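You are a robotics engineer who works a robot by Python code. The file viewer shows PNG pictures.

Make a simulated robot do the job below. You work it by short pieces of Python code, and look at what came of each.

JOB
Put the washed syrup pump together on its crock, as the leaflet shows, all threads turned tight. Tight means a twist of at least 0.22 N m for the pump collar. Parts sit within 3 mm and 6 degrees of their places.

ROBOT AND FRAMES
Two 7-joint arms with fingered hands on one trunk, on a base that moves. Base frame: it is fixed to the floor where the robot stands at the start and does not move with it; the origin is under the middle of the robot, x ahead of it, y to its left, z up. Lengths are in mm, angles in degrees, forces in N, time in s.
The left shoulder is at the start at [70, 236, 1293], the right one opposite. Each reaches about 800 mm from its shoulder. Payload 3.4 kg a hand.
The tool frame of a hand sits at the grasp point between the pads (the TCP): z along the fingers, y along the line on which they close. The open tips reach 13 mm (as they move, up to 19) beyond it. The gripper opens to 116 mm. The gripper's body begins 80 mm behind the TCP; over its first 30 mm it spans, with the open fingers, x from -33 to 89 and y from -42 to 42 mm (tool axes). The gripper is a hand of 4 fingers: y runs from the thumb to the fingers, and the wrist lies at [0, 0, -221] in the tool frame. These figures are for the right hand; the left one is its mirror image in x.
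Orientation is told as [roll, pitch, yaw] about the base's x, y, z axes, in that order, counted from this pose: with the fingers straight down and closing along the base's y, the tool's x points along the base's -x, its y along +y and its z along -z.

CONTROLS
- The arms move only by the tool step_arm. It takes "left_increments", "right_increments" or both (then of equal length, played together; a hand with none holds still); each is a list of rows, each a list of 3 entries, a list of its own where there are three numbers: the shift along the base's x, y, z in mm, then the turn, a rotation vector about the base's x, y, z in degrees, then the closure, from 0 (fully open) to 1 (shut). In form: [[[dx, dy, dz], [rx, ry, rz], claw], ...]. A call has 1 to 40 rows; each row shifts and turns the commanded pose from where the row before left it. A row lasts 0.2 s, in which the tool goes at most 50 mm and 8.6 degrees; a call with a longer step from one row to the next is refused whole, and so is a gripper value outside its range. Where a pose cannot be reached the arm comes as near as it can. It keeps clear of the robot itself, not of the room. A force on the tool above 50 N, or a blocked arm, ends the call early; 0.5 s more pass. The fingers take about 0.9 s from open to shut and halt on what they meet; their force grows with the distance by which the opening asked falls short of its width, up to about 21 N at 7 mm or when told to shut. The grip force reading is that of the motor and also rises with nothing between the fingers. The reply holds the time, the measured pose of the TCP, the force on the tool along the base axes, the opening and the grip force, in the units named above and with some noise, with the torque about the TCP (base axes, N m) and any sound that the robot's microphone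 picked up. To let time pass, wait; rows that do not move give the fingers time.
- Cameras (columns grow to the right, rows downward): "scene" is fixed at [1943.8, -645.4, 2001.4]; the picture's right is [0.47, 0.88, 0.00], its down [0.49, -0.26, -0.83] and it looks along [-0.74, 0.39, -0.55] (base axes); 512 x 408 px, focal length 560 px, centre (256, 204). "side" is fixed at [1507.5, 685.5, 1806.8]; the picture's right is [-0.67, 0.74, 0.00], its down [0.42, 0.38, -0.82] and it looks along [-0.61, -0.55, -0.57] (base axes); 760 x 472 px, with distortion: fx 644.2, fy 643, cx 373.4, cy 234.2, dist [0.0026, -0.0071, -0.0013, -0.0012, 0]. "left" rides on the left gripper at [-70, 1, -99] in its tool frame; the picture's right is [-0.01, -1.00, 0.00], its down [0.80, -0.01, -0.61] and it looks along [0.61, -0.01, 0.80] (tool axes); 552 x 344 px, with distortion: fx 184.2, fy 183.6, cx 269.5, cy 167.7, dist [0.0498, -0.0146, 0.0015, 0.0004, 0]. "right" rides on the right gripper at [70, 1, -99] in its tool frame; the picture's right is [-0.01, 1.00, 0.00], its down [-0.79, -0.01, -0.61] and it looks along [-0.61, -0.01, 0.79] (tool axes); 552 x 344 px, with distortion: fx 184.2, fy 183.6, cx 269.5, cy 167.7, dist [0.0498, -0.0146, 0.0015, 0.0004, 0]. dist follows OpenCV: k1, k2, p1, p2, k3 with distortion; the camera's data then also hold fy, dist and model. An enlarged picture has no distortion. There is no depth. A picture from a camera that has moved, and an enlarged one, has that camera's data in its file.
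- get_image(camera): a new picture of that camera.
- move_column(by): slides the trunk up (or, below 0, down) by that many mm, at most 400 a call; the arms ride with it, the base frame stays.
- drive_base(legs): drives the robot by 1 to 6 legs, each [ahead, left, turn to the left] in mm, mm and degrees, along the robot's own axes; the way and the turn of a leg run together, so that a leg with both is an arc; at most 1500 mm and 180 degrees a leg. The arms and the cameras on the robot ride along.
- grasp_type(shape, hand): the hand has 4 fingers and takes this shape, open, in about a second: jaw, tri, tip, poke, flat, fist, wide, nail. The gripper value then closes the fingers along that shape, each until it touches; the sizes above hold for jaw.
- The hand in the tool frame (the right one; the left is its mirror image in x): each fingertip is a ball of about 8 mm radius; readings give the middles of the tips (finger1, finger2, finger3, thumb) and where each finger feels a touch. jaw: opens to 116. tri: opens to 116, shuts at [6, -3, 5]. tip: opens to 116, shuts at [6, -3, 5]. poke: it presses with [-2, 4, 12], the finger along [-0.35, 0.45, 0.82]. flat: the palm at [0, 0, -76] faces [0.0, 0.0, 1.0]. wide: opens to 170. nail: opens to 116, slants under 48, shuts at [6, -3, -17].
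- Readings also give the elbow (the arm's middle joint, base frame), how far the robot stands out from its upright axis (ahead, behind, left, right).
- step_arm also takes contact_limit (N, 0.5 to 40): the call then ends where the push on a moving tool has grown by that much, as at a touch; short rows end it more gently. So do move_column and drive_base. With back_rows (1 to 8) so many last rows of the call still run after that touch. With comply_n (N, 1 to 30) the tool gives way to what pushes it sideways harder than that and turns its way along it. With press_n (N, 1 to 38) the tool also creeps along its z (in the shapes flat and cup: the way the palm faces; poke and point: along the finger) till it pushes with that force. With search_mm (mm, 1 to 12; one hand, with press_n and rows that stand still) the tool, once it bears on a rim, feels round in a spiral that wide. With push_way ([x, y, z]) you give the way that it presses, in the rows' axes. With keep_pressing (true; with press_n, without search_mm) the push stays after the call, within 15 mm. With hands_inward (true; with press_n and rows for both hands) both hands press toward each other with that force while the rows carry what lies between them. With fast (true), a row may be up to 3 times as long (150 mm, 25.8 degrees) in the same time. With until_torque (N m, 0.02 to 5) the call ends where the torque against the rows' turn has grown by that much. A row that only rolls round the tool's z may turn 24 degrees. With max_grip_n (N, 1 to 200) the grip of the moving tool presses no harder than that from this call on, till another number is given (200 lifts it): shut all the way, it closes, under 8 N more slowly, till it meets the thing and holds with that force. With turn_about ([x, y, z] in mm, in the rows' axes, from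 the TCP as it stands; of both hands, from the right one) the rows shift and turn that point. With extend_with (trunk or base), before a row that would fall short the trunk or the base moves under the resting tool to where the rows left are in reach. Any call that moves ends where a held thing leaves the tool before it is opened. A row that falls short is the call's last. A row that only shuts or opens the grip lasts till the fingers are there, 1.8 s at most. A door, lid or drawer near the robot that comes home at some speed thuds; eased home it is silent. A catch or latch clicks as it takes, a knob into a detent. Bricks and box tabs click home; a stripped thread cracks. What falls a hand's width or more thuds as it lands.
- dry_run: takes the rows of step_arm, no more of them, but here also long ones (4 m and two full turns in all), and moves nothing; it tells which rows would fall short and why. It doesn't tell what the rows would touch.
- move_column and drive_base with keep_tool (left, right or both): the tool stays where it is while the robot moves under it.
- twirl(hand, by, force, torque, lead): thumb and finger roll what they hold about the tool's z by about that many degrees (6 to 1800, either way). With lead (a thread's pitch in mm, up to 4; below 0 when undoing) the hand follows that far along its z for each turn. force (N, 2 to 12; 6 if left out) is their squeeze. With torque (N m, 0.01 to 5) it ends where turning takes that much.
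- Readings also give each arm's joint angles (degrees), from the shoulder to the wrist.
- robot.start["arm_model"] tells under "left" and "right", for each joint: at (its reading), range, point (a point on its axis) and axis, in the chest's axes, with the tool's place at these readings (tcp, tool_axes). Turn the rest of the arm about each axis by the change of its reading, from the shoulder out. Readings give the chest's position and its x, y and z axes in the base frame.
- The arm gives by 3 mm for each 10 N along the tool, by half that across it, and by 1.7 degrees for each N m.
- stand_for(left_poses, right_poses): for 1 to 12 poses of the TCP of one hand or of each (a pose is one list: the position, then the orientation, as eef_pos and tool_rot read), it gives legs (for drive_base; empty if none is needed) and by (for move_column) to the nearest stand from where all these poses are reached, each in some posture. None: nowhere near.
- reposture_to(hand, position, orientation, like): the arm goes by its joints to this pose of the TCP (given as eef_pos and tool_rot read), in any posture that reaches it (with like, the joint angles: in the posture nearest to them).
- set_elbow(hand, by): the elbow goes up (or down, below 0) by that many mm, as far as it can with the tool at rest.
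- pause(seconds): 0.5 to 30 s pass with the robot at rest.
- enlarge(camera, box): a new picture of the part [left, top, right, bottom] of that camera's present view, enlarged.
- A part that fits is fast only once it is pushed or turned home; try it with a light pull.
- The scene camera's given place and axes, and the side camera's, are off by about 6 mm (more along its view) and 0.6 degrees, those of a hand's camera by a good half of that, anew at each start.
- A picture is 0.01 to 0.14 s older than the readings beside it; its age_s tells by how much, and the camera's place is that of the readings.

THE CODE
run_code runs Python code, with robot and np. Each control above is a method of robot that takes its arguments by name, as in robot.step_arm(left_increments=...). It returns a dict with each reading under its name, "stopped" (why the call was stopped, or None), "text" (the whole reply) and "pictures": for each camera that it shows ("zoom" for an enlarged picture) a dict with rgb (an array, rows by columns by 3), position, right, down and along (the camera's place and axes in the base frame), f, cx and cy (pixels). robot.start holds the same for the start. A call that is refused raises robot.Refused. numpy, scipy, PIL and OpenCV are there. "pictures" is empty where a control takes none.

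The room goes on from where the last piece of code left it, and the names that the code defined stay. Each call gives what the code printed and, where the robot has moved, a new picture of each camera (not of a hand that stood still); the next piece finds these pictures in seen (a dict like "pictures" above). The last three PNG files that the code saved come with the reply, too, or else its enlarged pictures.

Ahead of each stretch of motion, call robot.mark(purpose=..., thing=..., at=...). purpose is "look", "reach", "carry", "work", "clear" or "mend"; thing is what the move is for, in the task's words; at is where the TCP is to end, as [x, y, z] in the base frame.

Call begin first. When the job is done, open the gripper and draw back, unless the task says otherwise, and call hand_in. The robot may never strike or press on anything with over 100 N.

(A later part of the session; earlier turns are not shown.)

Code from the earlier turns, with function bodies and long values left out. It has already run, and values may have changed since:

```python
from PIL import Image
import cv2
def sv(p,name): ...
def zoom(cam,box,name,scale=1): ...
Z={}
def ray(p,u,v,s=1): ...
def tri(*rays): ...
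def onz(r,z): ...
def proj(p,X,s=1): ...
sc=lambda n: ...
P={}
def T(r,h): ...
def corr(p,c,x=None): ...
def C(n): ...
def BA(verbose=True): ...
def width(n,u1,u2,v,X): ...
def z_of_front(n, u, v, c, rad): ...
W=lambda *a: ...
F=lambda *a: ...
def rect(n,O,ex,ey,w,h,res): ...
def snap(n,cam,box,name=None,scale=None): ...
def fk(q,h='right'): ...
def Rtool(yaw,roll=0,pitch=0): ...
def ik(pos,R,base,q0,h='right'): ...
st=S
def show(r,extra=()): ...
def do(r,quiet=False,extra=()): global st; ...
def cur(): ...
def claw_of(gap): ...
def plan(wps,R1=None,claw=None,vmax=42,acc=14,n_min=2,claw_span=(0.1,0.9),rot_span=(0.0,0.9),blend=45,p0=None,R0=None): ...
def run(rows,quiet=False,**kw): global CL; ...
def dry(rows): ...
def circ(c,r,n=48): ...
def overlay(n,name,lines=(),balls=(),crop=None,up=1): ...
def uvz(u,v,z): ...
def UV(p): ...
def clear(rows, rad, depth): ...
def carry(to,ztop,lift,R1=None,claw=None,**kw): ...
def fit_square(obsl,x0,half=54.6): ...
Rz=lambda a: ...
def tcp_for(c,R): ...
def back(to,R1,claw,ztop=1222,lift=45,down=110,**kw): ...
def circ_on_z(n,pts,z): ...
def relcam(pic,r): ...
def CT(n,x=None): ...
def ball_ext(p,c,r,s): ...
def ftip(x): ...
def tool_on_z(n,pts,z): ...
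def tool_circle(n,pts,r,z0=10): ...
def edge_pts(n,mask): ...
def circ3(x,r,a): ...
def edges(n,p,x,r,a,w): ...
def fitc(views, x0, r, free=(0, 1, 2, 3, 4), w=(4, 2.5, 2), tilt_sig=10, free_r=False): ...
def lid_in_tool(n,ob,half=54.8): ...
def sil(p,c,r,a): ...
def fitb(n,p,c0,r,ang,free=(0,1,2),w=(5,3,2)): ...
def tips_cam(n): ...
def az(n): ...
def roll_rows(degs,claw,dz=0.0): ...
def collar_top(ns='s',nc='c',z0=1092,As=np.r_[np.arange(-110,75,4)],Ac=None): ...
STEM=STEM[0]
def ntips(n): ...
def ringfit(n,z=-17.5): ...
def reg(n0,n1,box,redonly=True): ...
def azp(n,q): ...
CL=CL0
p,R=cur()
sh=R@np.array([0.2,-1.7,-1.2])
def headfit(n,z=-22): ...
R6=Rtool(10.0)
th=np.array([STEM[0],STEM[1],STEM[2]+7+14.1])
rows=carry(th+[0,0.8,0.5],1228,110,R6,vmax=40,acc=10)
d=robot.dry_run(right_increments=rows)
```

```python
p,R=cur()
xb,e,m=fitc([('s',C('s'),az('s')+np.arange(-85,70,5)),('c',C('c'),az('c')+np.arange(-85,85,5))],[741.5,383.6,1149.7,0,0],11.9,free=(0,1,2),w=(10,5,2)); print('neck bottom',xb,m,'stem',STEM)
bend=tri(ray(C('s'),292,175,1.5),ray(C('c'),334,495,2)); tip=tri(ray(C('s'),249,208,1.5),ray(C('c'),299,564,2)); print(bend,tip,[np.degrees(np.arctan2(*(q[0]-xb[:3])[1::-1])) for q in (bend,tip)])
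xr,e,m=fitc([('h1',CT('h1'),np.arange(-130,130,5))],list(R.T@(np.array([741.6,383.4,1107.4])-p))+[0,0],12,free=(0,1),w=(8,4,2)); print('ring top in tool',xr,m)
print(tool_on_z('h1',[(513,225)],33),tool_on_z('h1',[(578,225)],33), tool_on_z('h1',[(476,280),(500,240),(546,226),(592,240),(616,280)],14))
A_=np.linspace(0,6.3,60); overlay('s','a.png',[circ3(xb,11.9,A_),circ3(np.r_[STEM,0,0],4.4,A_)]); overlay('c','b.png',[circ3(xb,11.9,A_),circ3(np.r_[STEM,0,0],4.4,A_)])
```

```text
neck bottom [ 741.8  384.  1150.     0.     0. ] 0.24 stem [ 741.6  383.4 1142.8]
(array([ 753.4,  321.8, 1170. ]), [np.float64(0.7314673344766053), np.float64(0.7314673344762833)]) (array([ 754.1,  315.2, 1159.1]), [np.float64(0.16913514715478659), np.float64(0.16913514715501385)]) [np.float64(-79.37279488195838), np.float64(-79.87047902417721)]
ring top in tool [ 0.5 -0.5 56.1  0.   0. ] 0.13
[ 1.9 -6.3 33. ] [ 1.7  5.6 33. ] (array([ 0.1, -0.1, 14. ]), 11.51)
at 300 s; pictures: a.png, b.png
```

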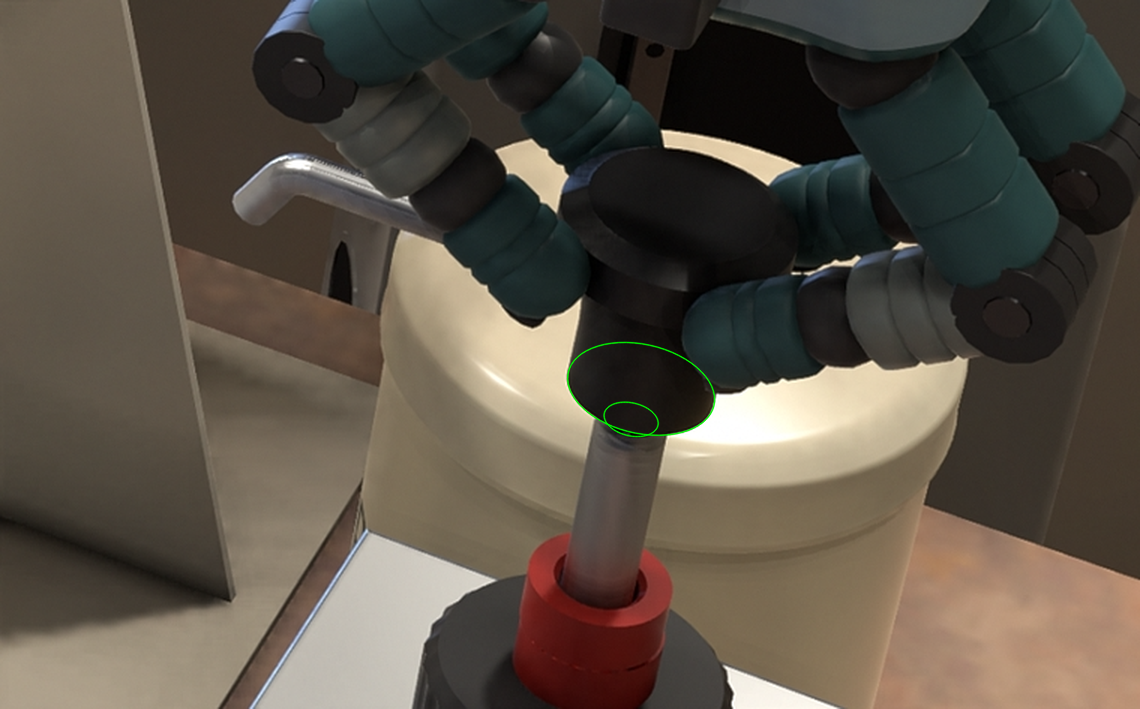

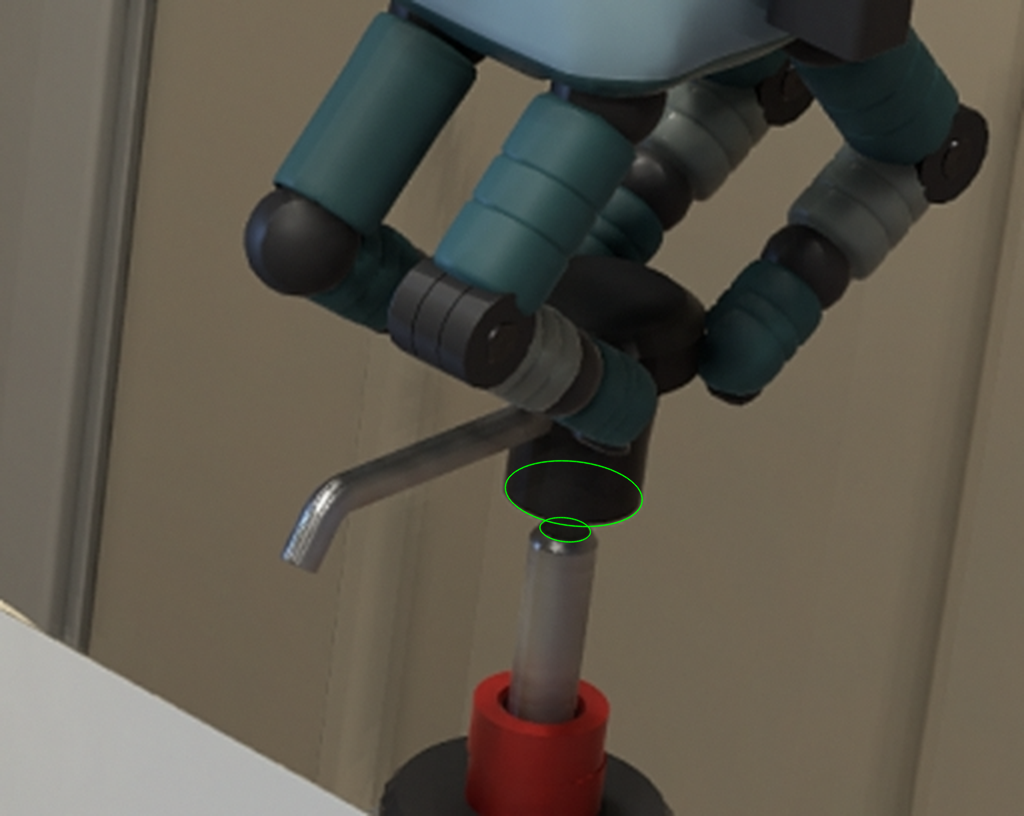

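```python
sh=np.array([-0.3,-0.5,0])
dz=[1.5,2.5,2.5,2.5,2.5,2.5,2.5,2.5,2,2,2,2,2,2,2,1.5]
fr=[.5,.5]+[0]*30
rows=[[[sh[0]*fr[i],sh[1]*fr[i],-z],[0,0,0],CL] for i,z in enumerate(dz)]
run(rows,contact_limit=2.0); print([l for l in st['text'].split('\n') if not l.startswith(('left','right','chest'))])
snap('h1','right',[190,80,350,250],'a.png'); snap('s','side',[505,265,590,340],'b.png'); snap('c','scene',[335,140,382,186],'c.png')
print(headfit('h1'))
def neckfit(z):
    return fitc([('s',C('s'),az('s')+np.arange(-85,60,5)),('c',C('c'),az('c')+np.arange(-85,85,5))],[741.6,383.4,z,0,0],11.9,free=(0,1,2),w=(12,6,3,2))
print(neckfit(cur()[0][2]-13.7))
```

```text
stopped: stopped in row 7 (right hand): the force on the tool changed by as much as was asked; the commanded pose now lies on the row's line, as far along as the tool got
   time: 301.4
   right_eef_pos: [741.8, 382.2, 1152.8]
   right_tool_rot: [-0.2, -0.2, 10.1]
   right_contact_force: [-0.8, 0.7, 0.6]
   right_moment: [0.01, 0.0, 0.01]
   right_finger_gap: 18.1
   right_grasp_force: 4.3
   right_fingertips: [[19.2, 15.8, -18.1], [-18.9, 16.0, -19.7], [-19.5, -16.0, -17.7], [18.8, -15.2, -17.8]]
   right_touch: [[14.9, 12.3, -17.8], [-14.3, 11.7, -18.8], [-14.5, -12.3, -18.6], [14.3, -12.5, -18.1]]
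   right joints allow a turn about the tool's z of: [200.0, -140.0]
   stopped in row 7 (right hand): the force on the tool changed by as much as was asked; the commanded pose now lies on the row's line, as far along as the tool got
['time: 301.4', 'trunk travel left (down, up): [-857.0, 83.0]', 'robot x, y, heading: [150.4, 189.0, 35.5]', 'stands out: [654.0, 263.0, 500.0, 402.0]', "stopped in row 7 (right hand): the force on the tool changed by as much as was asked; the commanded pose now lies on the row's line, as far along as the tool got"]
(array([  0.2,   0.1, -22.4,   0. ,   0. ]), 19.0, 0.29)
(array([ 742.7,  384.1, 1139.5,    0. ,    0. ]), 11.9, 0.19)
at 301 s; pictures: scene, right, side, a.png, b.png, c.png
```

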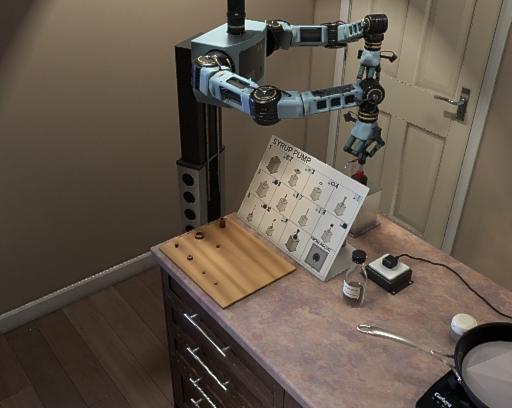

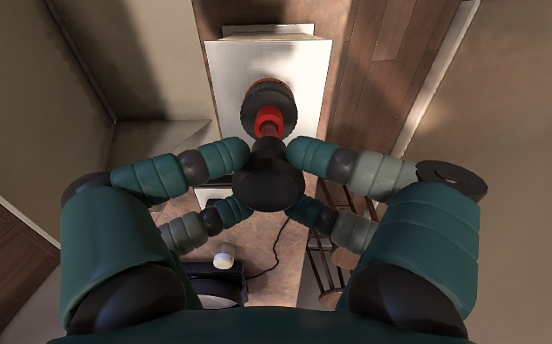

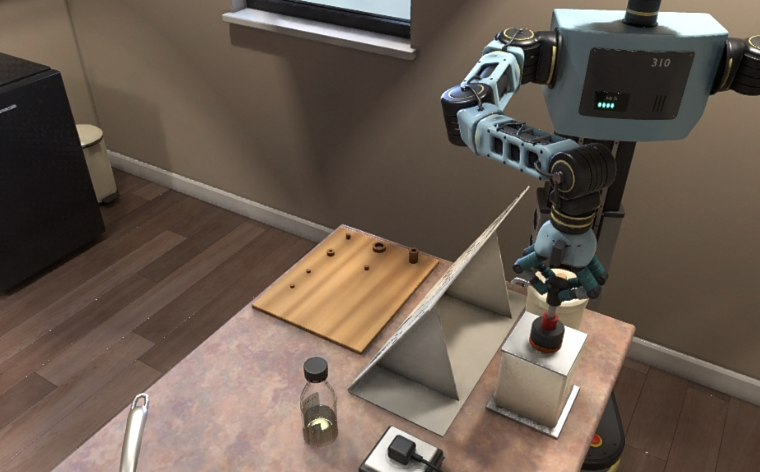

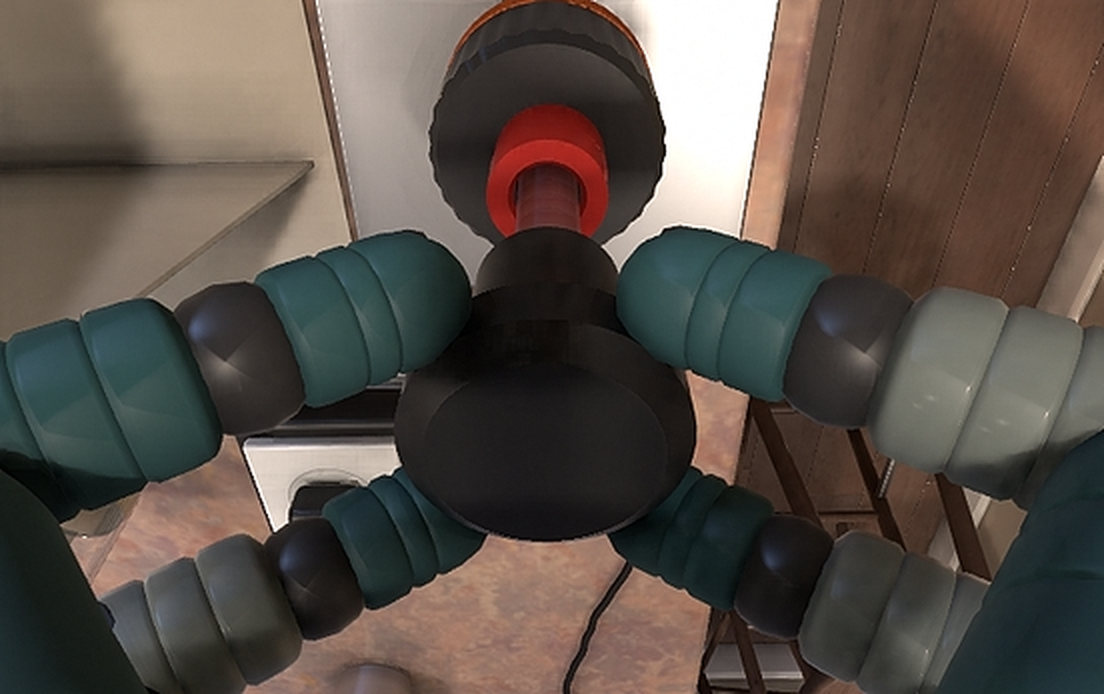

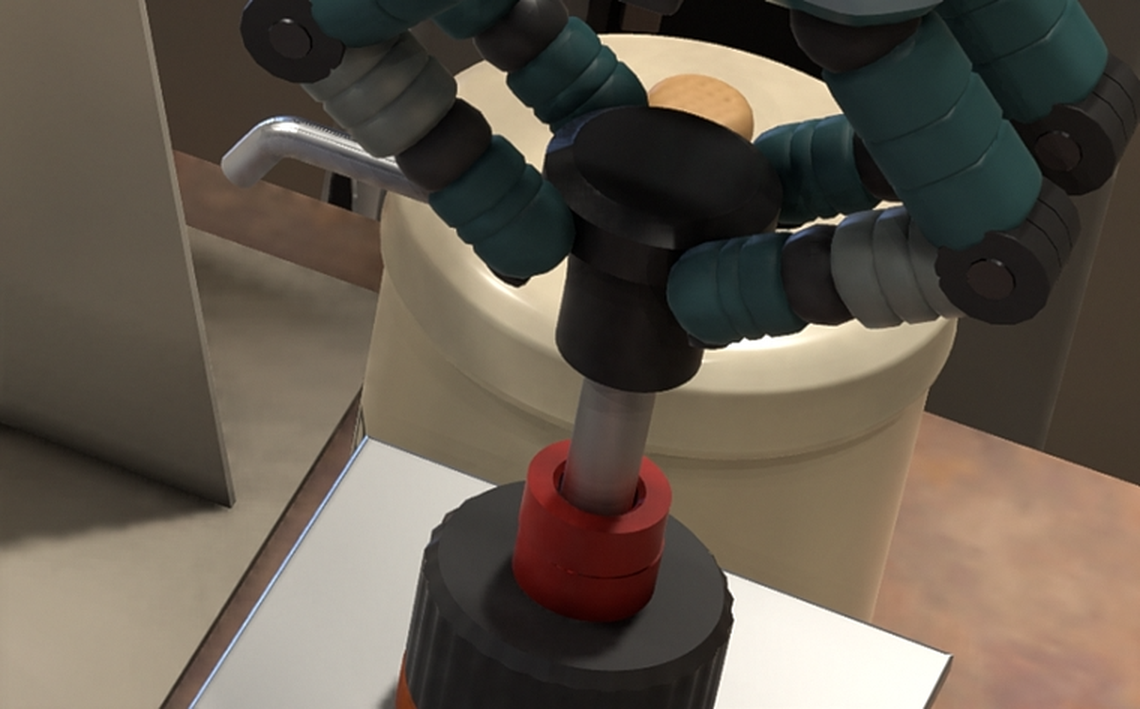

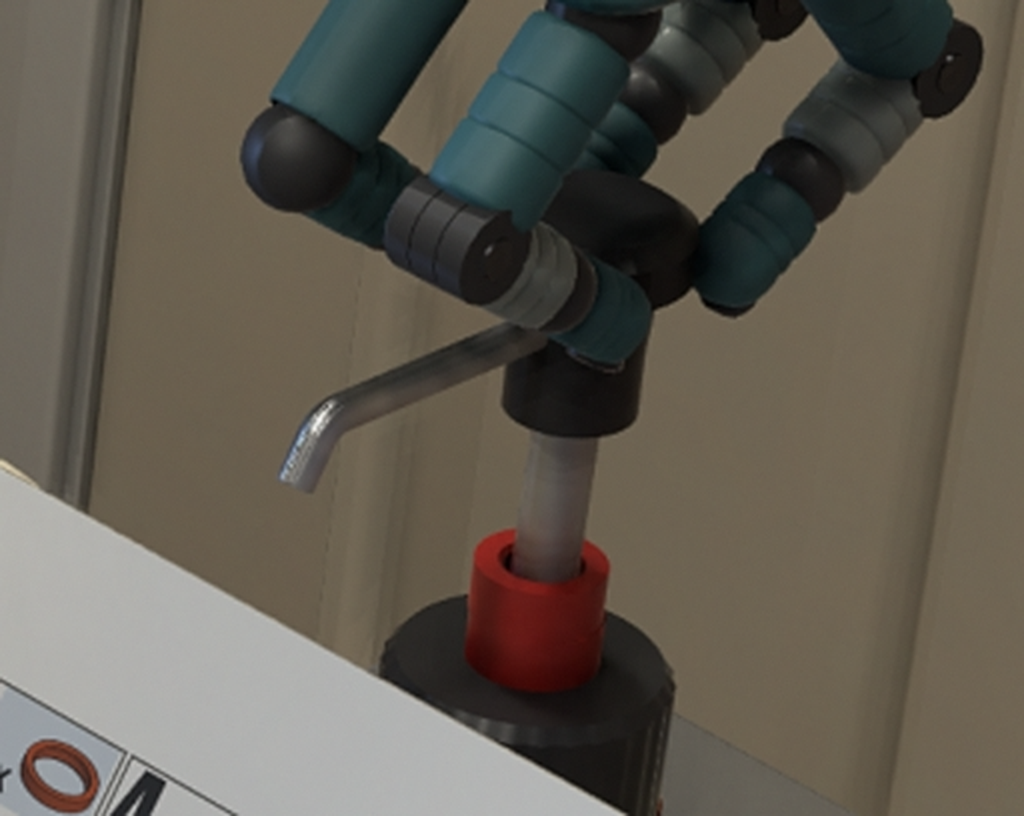

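```python
snap('l2','scene',[284,222,314,256])
def rect(n,cen,w,h,s):
    O=P['leafBL']; ex=P['leafBR']-O; ex/=np.linalg.norm(ex); ey=P['leafTL']-O; ey-=ex*(ey@ex); ey/=np.linalg.norm(ey); nn=np.cross(ex,ey)
    o,d=ray(C(n),cen[0],cen[1],1); c=o+d*((O-o)@nn)/(d@nn)
    gx,gy=np.meshgrid((np.arange(int(w*s))-w*s/2)/s,-(np.arange(int(h*s))-h*s/2)/s)
    X=c+gx[...,None]*ex+gy[...,None]*ey; uv=proj(C(n),X.reshape(-1,3),1).reshape(gx.shape+(2,)).astype(np.float32)
    return cv2.remap(Z[n]['rgb'],uv[...,0],uv[...,1],cv2.INTER_LANCZOS4)
im=rect('l2',(256,204),90,100,10); Image.fromarray(im).save('a.png')
snap('l3','scene',[262,205,292,240]); Image.fromarray(rect('l3',(256,204),90,100,10)).save('b.png')
```

```text
at 301 s; pictures: a.png, b.png
```

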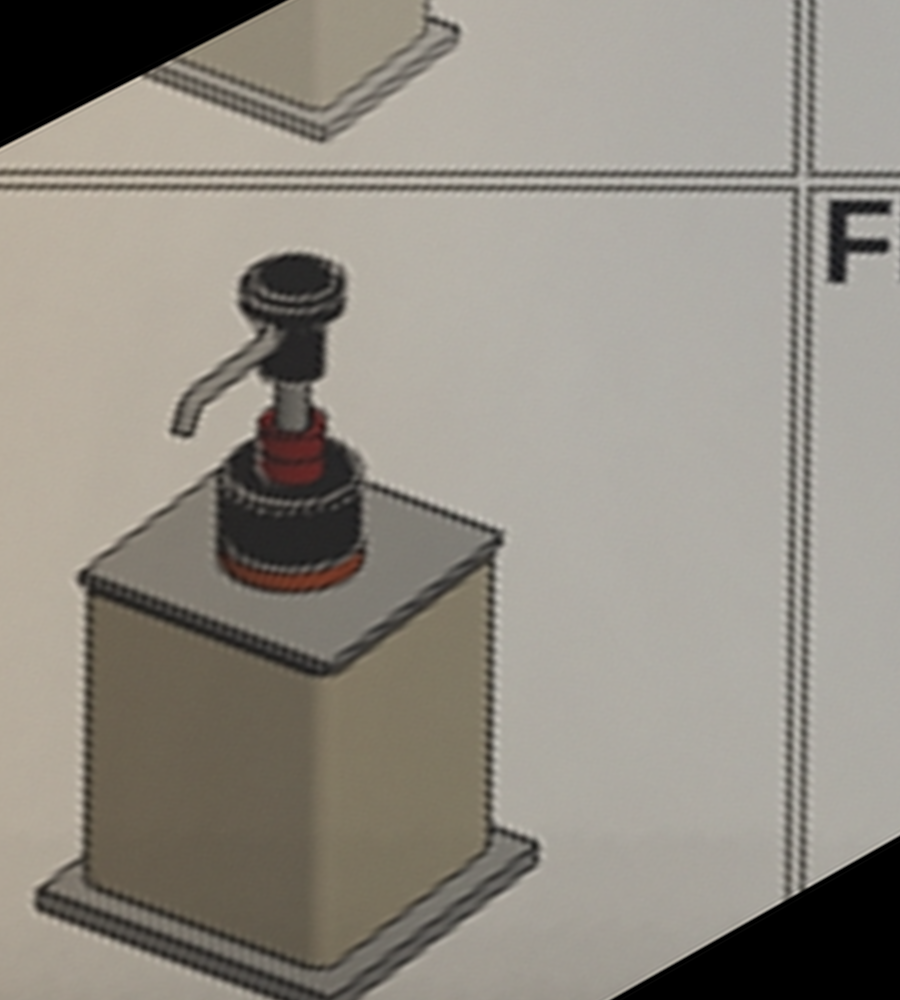

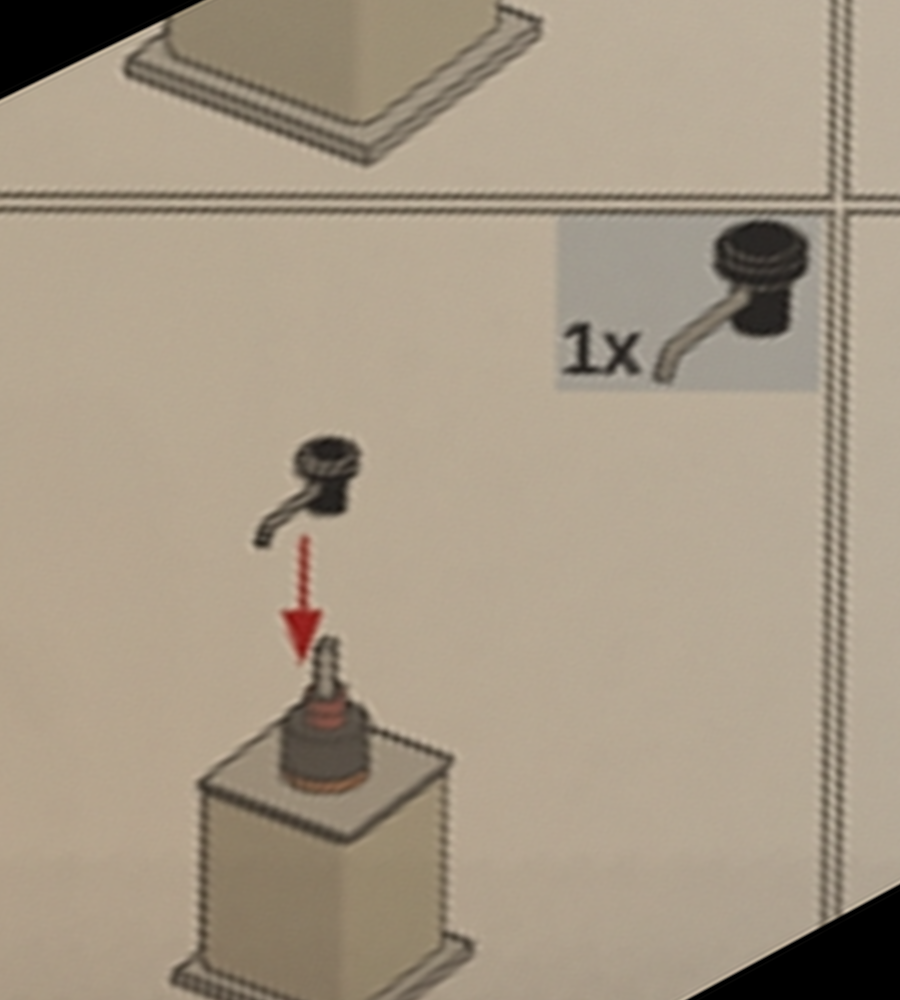

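```python
robot.mark(purpose='work',thing='pump head',at=[741.,382.,1144.])
run([[[-0.5,-0.3,0],[0,0,0],claw_of(11.5)],[[-0.5,-0.3,0],[0,0,0],claw_of(11.5)]],max_grip_n=8)
run([[[0,0,-z],[0,0,0],CL] for z in [1,1.5,1.5,1.5,1.5,1.5,1.5,1,1]],contact_limit=6.0); print([l for l in st['text'].split('\n') if not l.startswith(('left','right','chest'))])
snap('h1','right',[190,80,350,250],'a.png'); snap('s','side',[505,265,590,340],'b.png'); snap('c','scene',[335,140,382,186],'c.png')
print(headfit('h1')); print(neckfit(cur()[0][2]-13.5))
```

```text
stopped: None
   time: 302.1
   right_eef_pos: [740.3, 383.1, 1153.4]
   right_tool_rot: [-0.2, -0.2, 10.1]
   right_contact_force: [0.0, -0.3, -1.0]
   right_moment: [-0.01, -0.01, -0.04]
   right_finger_gap: 18.1
   right_grasp_force: 5.9
   right_fingertips: [[19.7, 16.5, -18.4], [-18.9, 16.0, -19.7], [-19.5, -16.0, -17.7], [19.6, -16.0, -19.6]]
   right_touch: [[13.5, 10.7, -17.5], [-14.1, 10.4, -19.3], [-14.2, -11.4, -17.8], [14.1, -12.2, -18.7]]
   right joints allow a turn about the tool's z of: [200.0, -140.0]
stopped: stopped in row 7 (right hand): the force on the tool changed by as much as was asked; the commanded pose now lies on the row's line, as far along as the tool got
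   time: 304.1
   right_eef_pos: [740.9, 382.9, 1148.4]
   right_tool_rot: [-0.2, -0.2, 10.1]
   right_contact_force: [-0.1, -0.3, 1.4]
   right_moment: [0.01, -0.04, 0.0]
   right_finger_gap: 18.2
   right_grasp_force: 7.6
   right_fingertips: [[18.8, 14.9, -19.4], [-18.3, 15.4, -20.1], [-19.1, -15.1, -19.2], [19.6, -16.0, -19.6]]
   right_touch: [[14.2, 10.6, -19.2], [-15.1, 11.7, -18.8], [-14.8, -10.7, -18.7], [13.7, -11.2, -18.8]]
   right joints allow a turn about the tool's z of: [200.0, -140.0]
   stopped in row 7 (right hand): the force on the tool changed by as much as was asked; the commanded pose now lies on the row's line, as far along as the tool got
['time: 304.1', 'trunk travel left (down, up): [-857.0, 83.0]', 'robot x, y, heading: [150.4, 189.0, 35.5]', 'stands out: [652.0, 263.0, 500.0, 404.0]', "stopped in row 7 (right hand): the force on the tool changed by as much as was asked; the commanded pose now lies on the row's line, as far along as the tool got"]
(array([  0.3,  -0. , -23.6,   0. ,   0. ]), 19.0, 0.25)
(array([ 741.3,  383.9, 1136.2,    0. ,    0. ]), 11.9, 0.14)
at 304 s; pictures: scene, right, side, a.png, b.png, c.png
```

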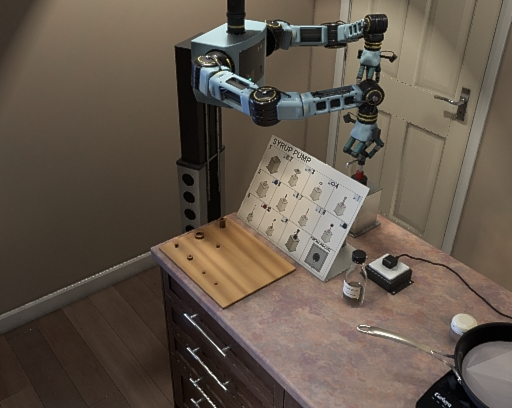

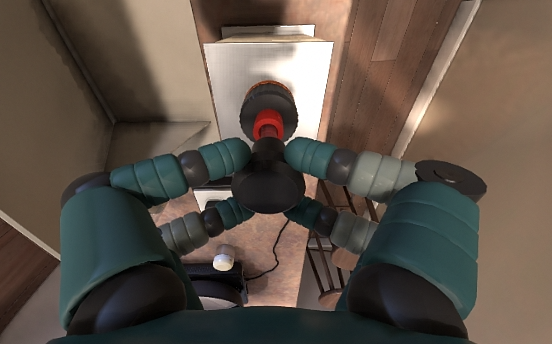

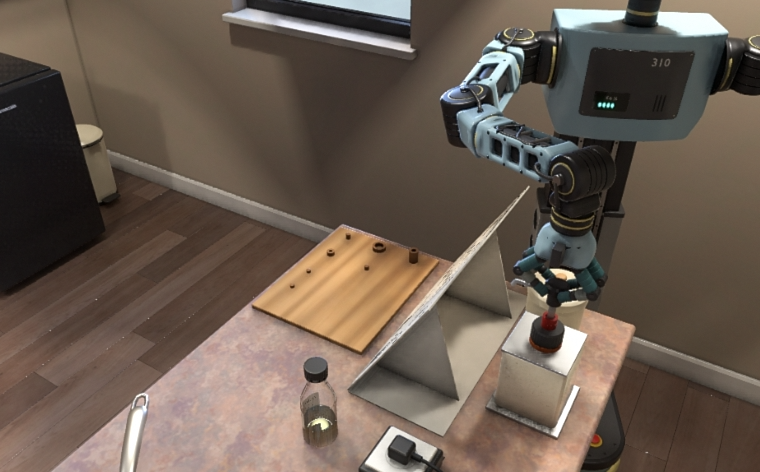

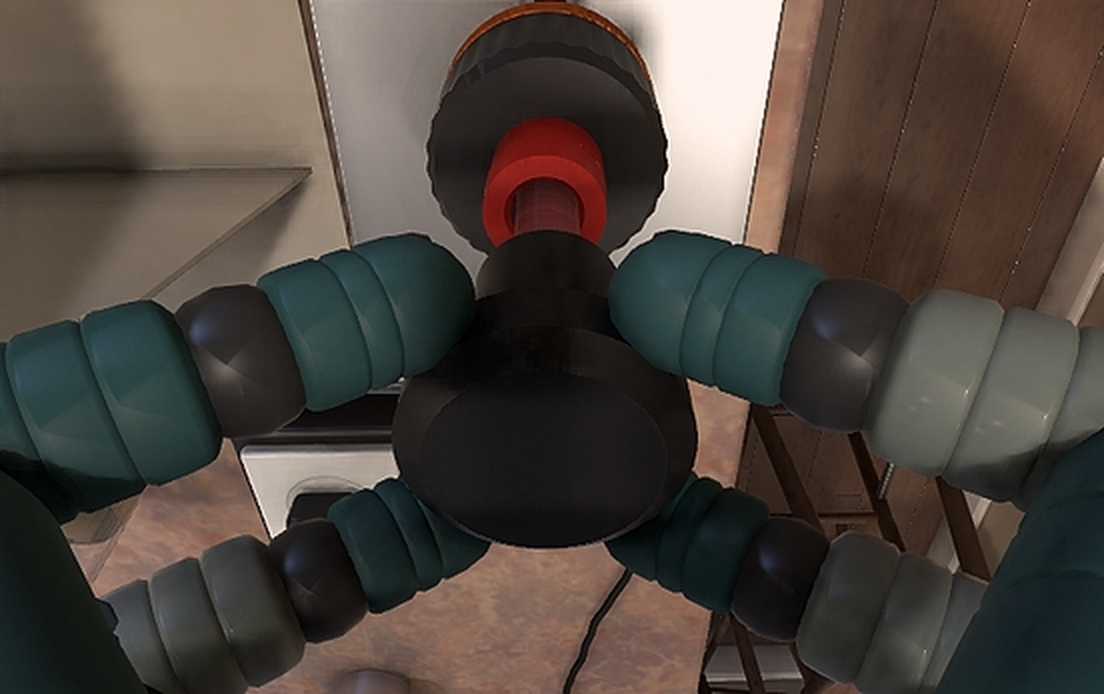

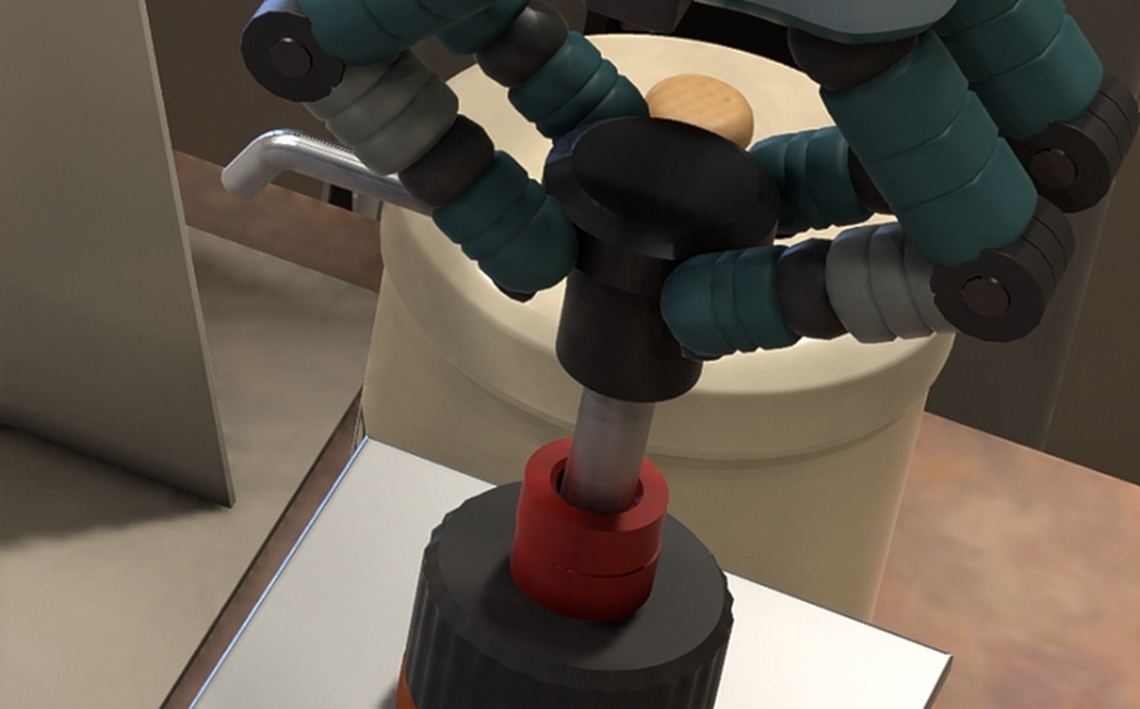

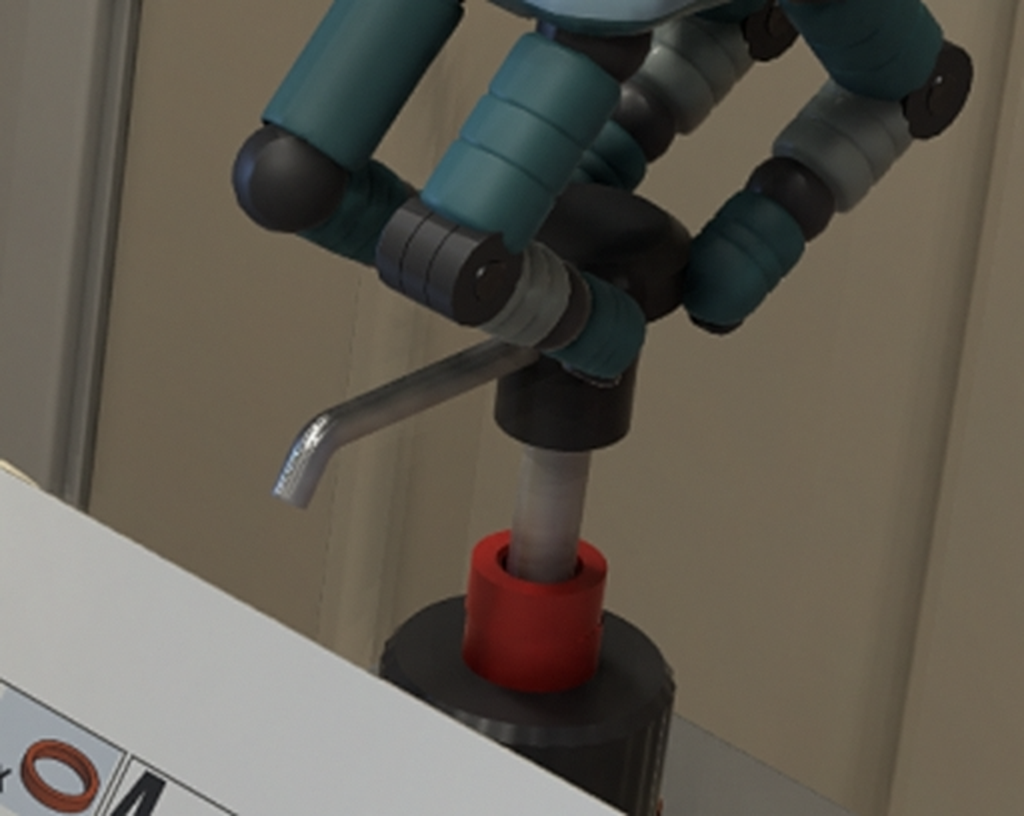

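```python
run([[[0,0,-z],[0,0,0],CL] for z in [1,1.5,1.5,1.5,1.5,1.5,1,1]],contact_limit=10.0,max_grip_n=10); print([l for l in st['text'].split('\n') if not l.startswith(('left','right','chest'))])
snap('h1','right',[190,80,350,250],'a.png'); snap('s','side',[505,265,590,340],'b.png'); snap('c','scene',[335,140,382,186],'c.png')
print(headfit('h1',-24)); print(neckfit(cur()[0][2]-12))
```

```text
stopped: stopped in row 8 (right hand): the force on the tool changed by as much as was asked; the commanded pose now lies on the row's line, as far along as the tool got
   time: 306.3
   right_eef_pos: [741.6, 384.2, 1144.2]
   right_tool_rot: [-0.2, -0.2, 10.1]
   right_contact_force: [0.5, -0.3, 0.5]
   right_moment: [0.02, -0.03, 0.0]
   right_finger_gap: 18.3
   right_grasp_force: 10.3
   right_fingertips: [[18.8, 14.9, -19.4], [-18.8, 14.4, -19.3], [-19.1, -15.1, -19.2], [19.0, -15.1, -19.6]]
   right_touch: [[14.5, 10.7, -19.0], [-15.6, 11.6, -18.5], [-14.6, -10.8, -18.6], [14.6, -11.6, -18.7]]
   right joints allow a turn about the tool's z of: [200.0, -140.0]
   stopped in row 8 (right hand): the force on the tool changed by as much as was asked; the commanded pose now lies on the row's line, as far along as the tool got
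['time: 306.3', 'trunk travel left (down, up): [-857.0, 83.0]', 'robot x, y, heading: [150.4, 189.0, 35.5]', 'stands out: [652.0, 263.0, 500.0, 404.0]', "stopped in row 8 (right hand): the force on the tool changed by as much as was asked; the commanded pose now lies on the row's line, as far along as the tool got"]
(array([  0.2,  -0. , -23.7,   0. ,   0. ]), 19.0, 0.29)
(array([ 741.5,  383.3, 1132.3,    0. ,    0. ]), 11.9, 0.26)
at 306 s; pictures: scene, right, side, a.png, b.png, c.png
```

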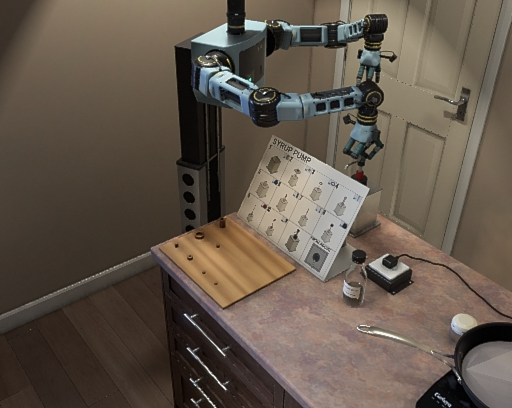

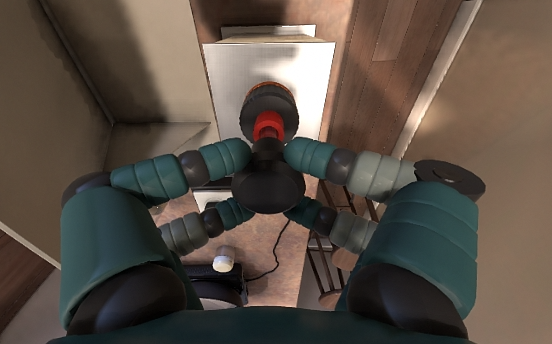

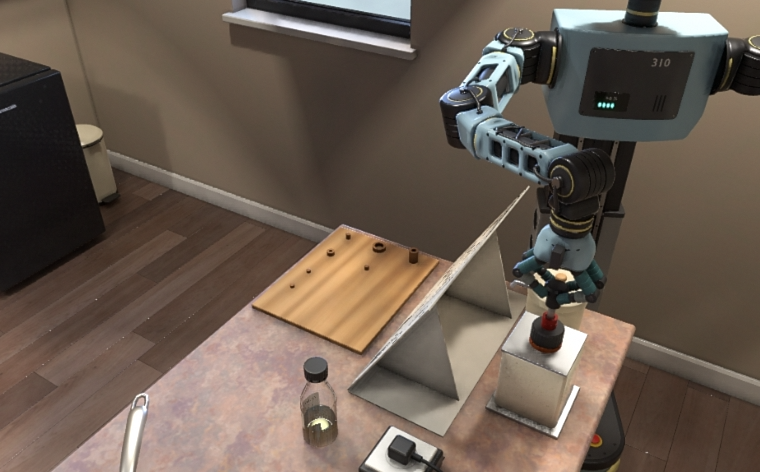

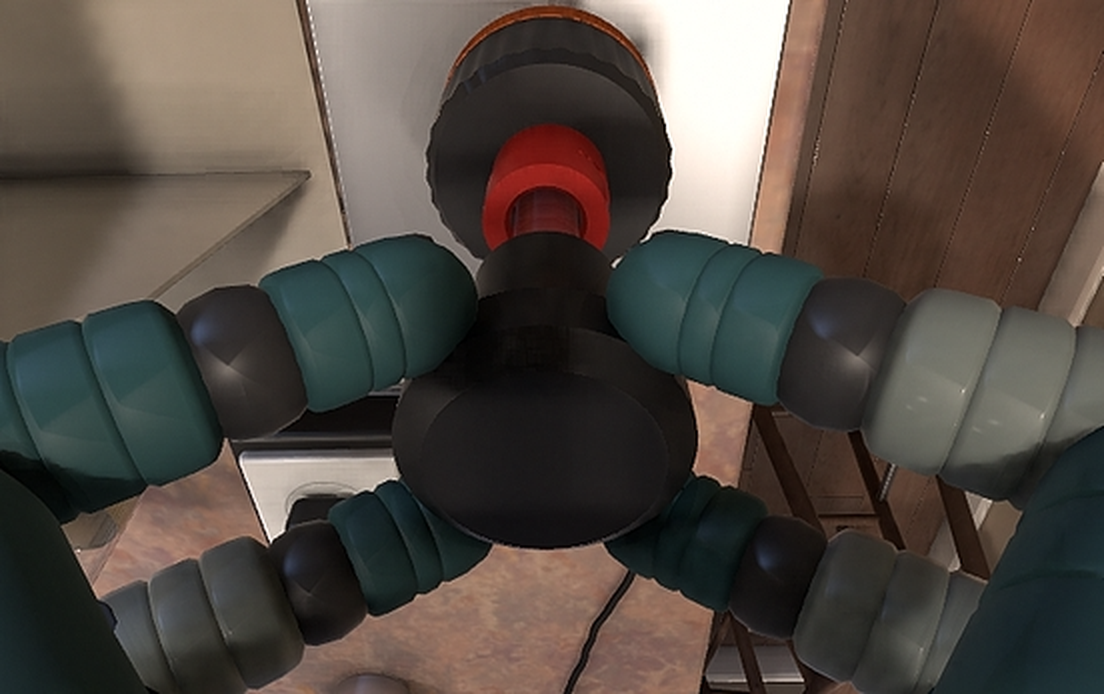

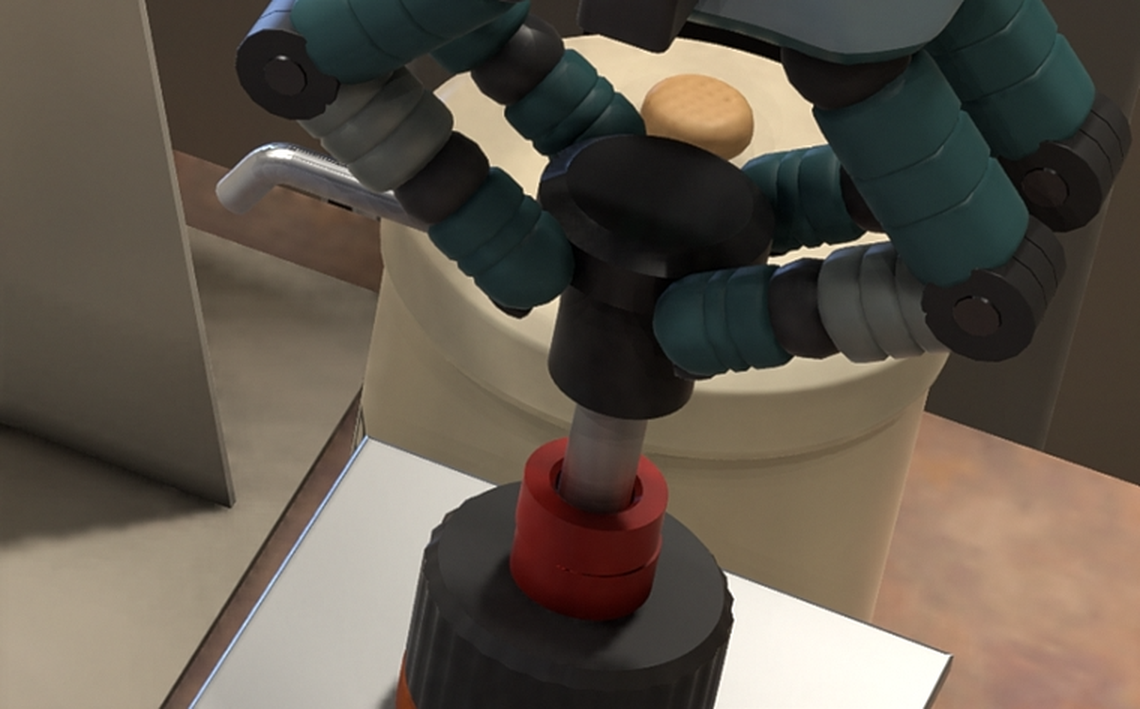

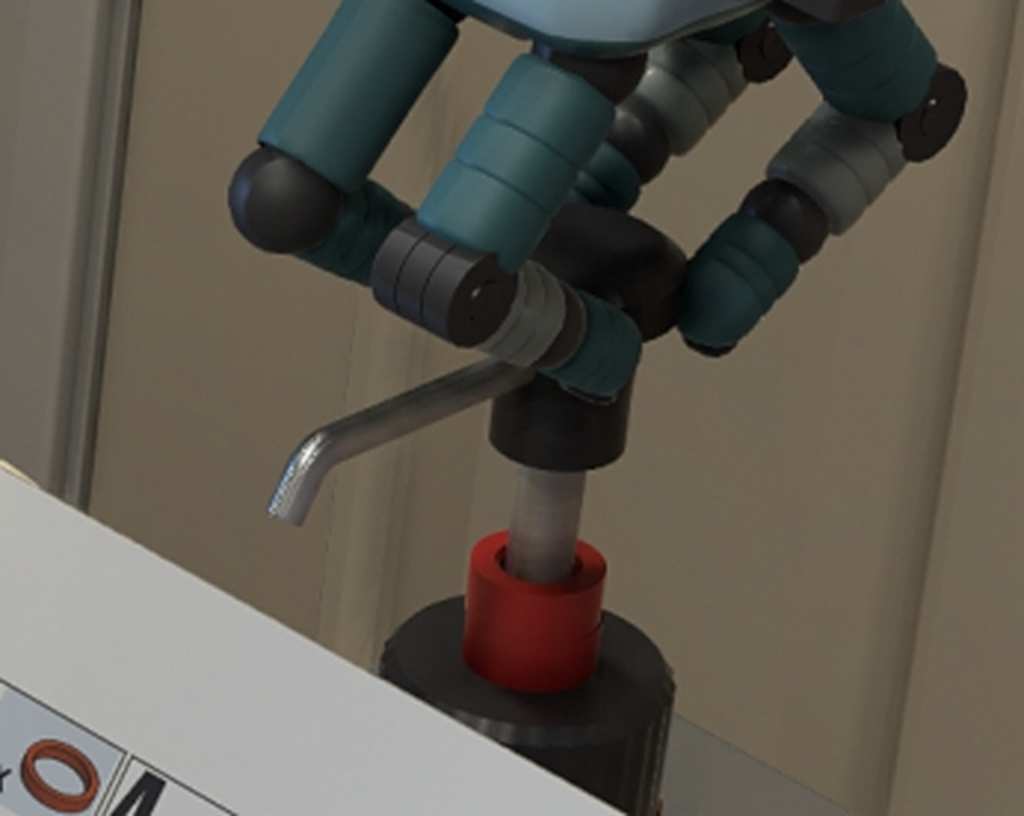

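```python
run([[[0,0,-z],[0,0,0],claw_of(8.3)] for z in [0.5,1,1.5,1.5,1.5,1,1,1,1]],contact_limit=16.0,max_grip_n=13); print([l for l in st['text'].split('\n') if not l.startswith(('left','right','chest'))])
snap('h1','right',[190,80,350,250],'a.png'); snap('s','side',[505,265,590,340],'b.png'); snap('c','scene',[335,140,382,186],'c.png')
print(headfit('h1',-24)); print(neckfit(cur()[0][2]-12))
```

```text
stopped: None
   time: 308.4
   right_eef_pos: [741.5, 383.7, 1140.4]
   right_tool_rot: [0.0, -0.4, 10.0]
   right_contact_force: [1.0, 0.6, 12.6]
   right_moment: [-0.06, -0.01, -0.02]
   right_finger_gap: 17.8
   right_grasp_force: 13.1
   right_fingertips: [[18.8, 14.9, -19.4], [-18.9, 13.6, -20.1], [-18.8, -15.4, -19.7], [18.9, -14.5, -20.8]]
   right_touch: [[14.0, 10.6, -19.8], [-14.5, 10.6, -20.2], [-14.8, -10.5, -20.4], [14.7, -10.4, -20.7]]
   right joints allow a turn about the tool's z of: [200.0, -140.0]
   heard: snap
['time: 308.4', 'trunk travel left (down, up): [-857.0, 83.0]', 'robot x, y, heading: [150.4, 189.0, 35.5]', 'stands out: [651.0, 263.0, 500.0, 403.0]', 'heard: snap']
(array([  0.3,   0. , -25.3,   0. ,   0. ]), 19.0, 0.36)
(array([ 741. ,  383. , 1130.4,    0. ,    0. ]), 11.9, 0.22)
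at 308 s; pictures: scene, right, side, a.png, b.png, c.png
```

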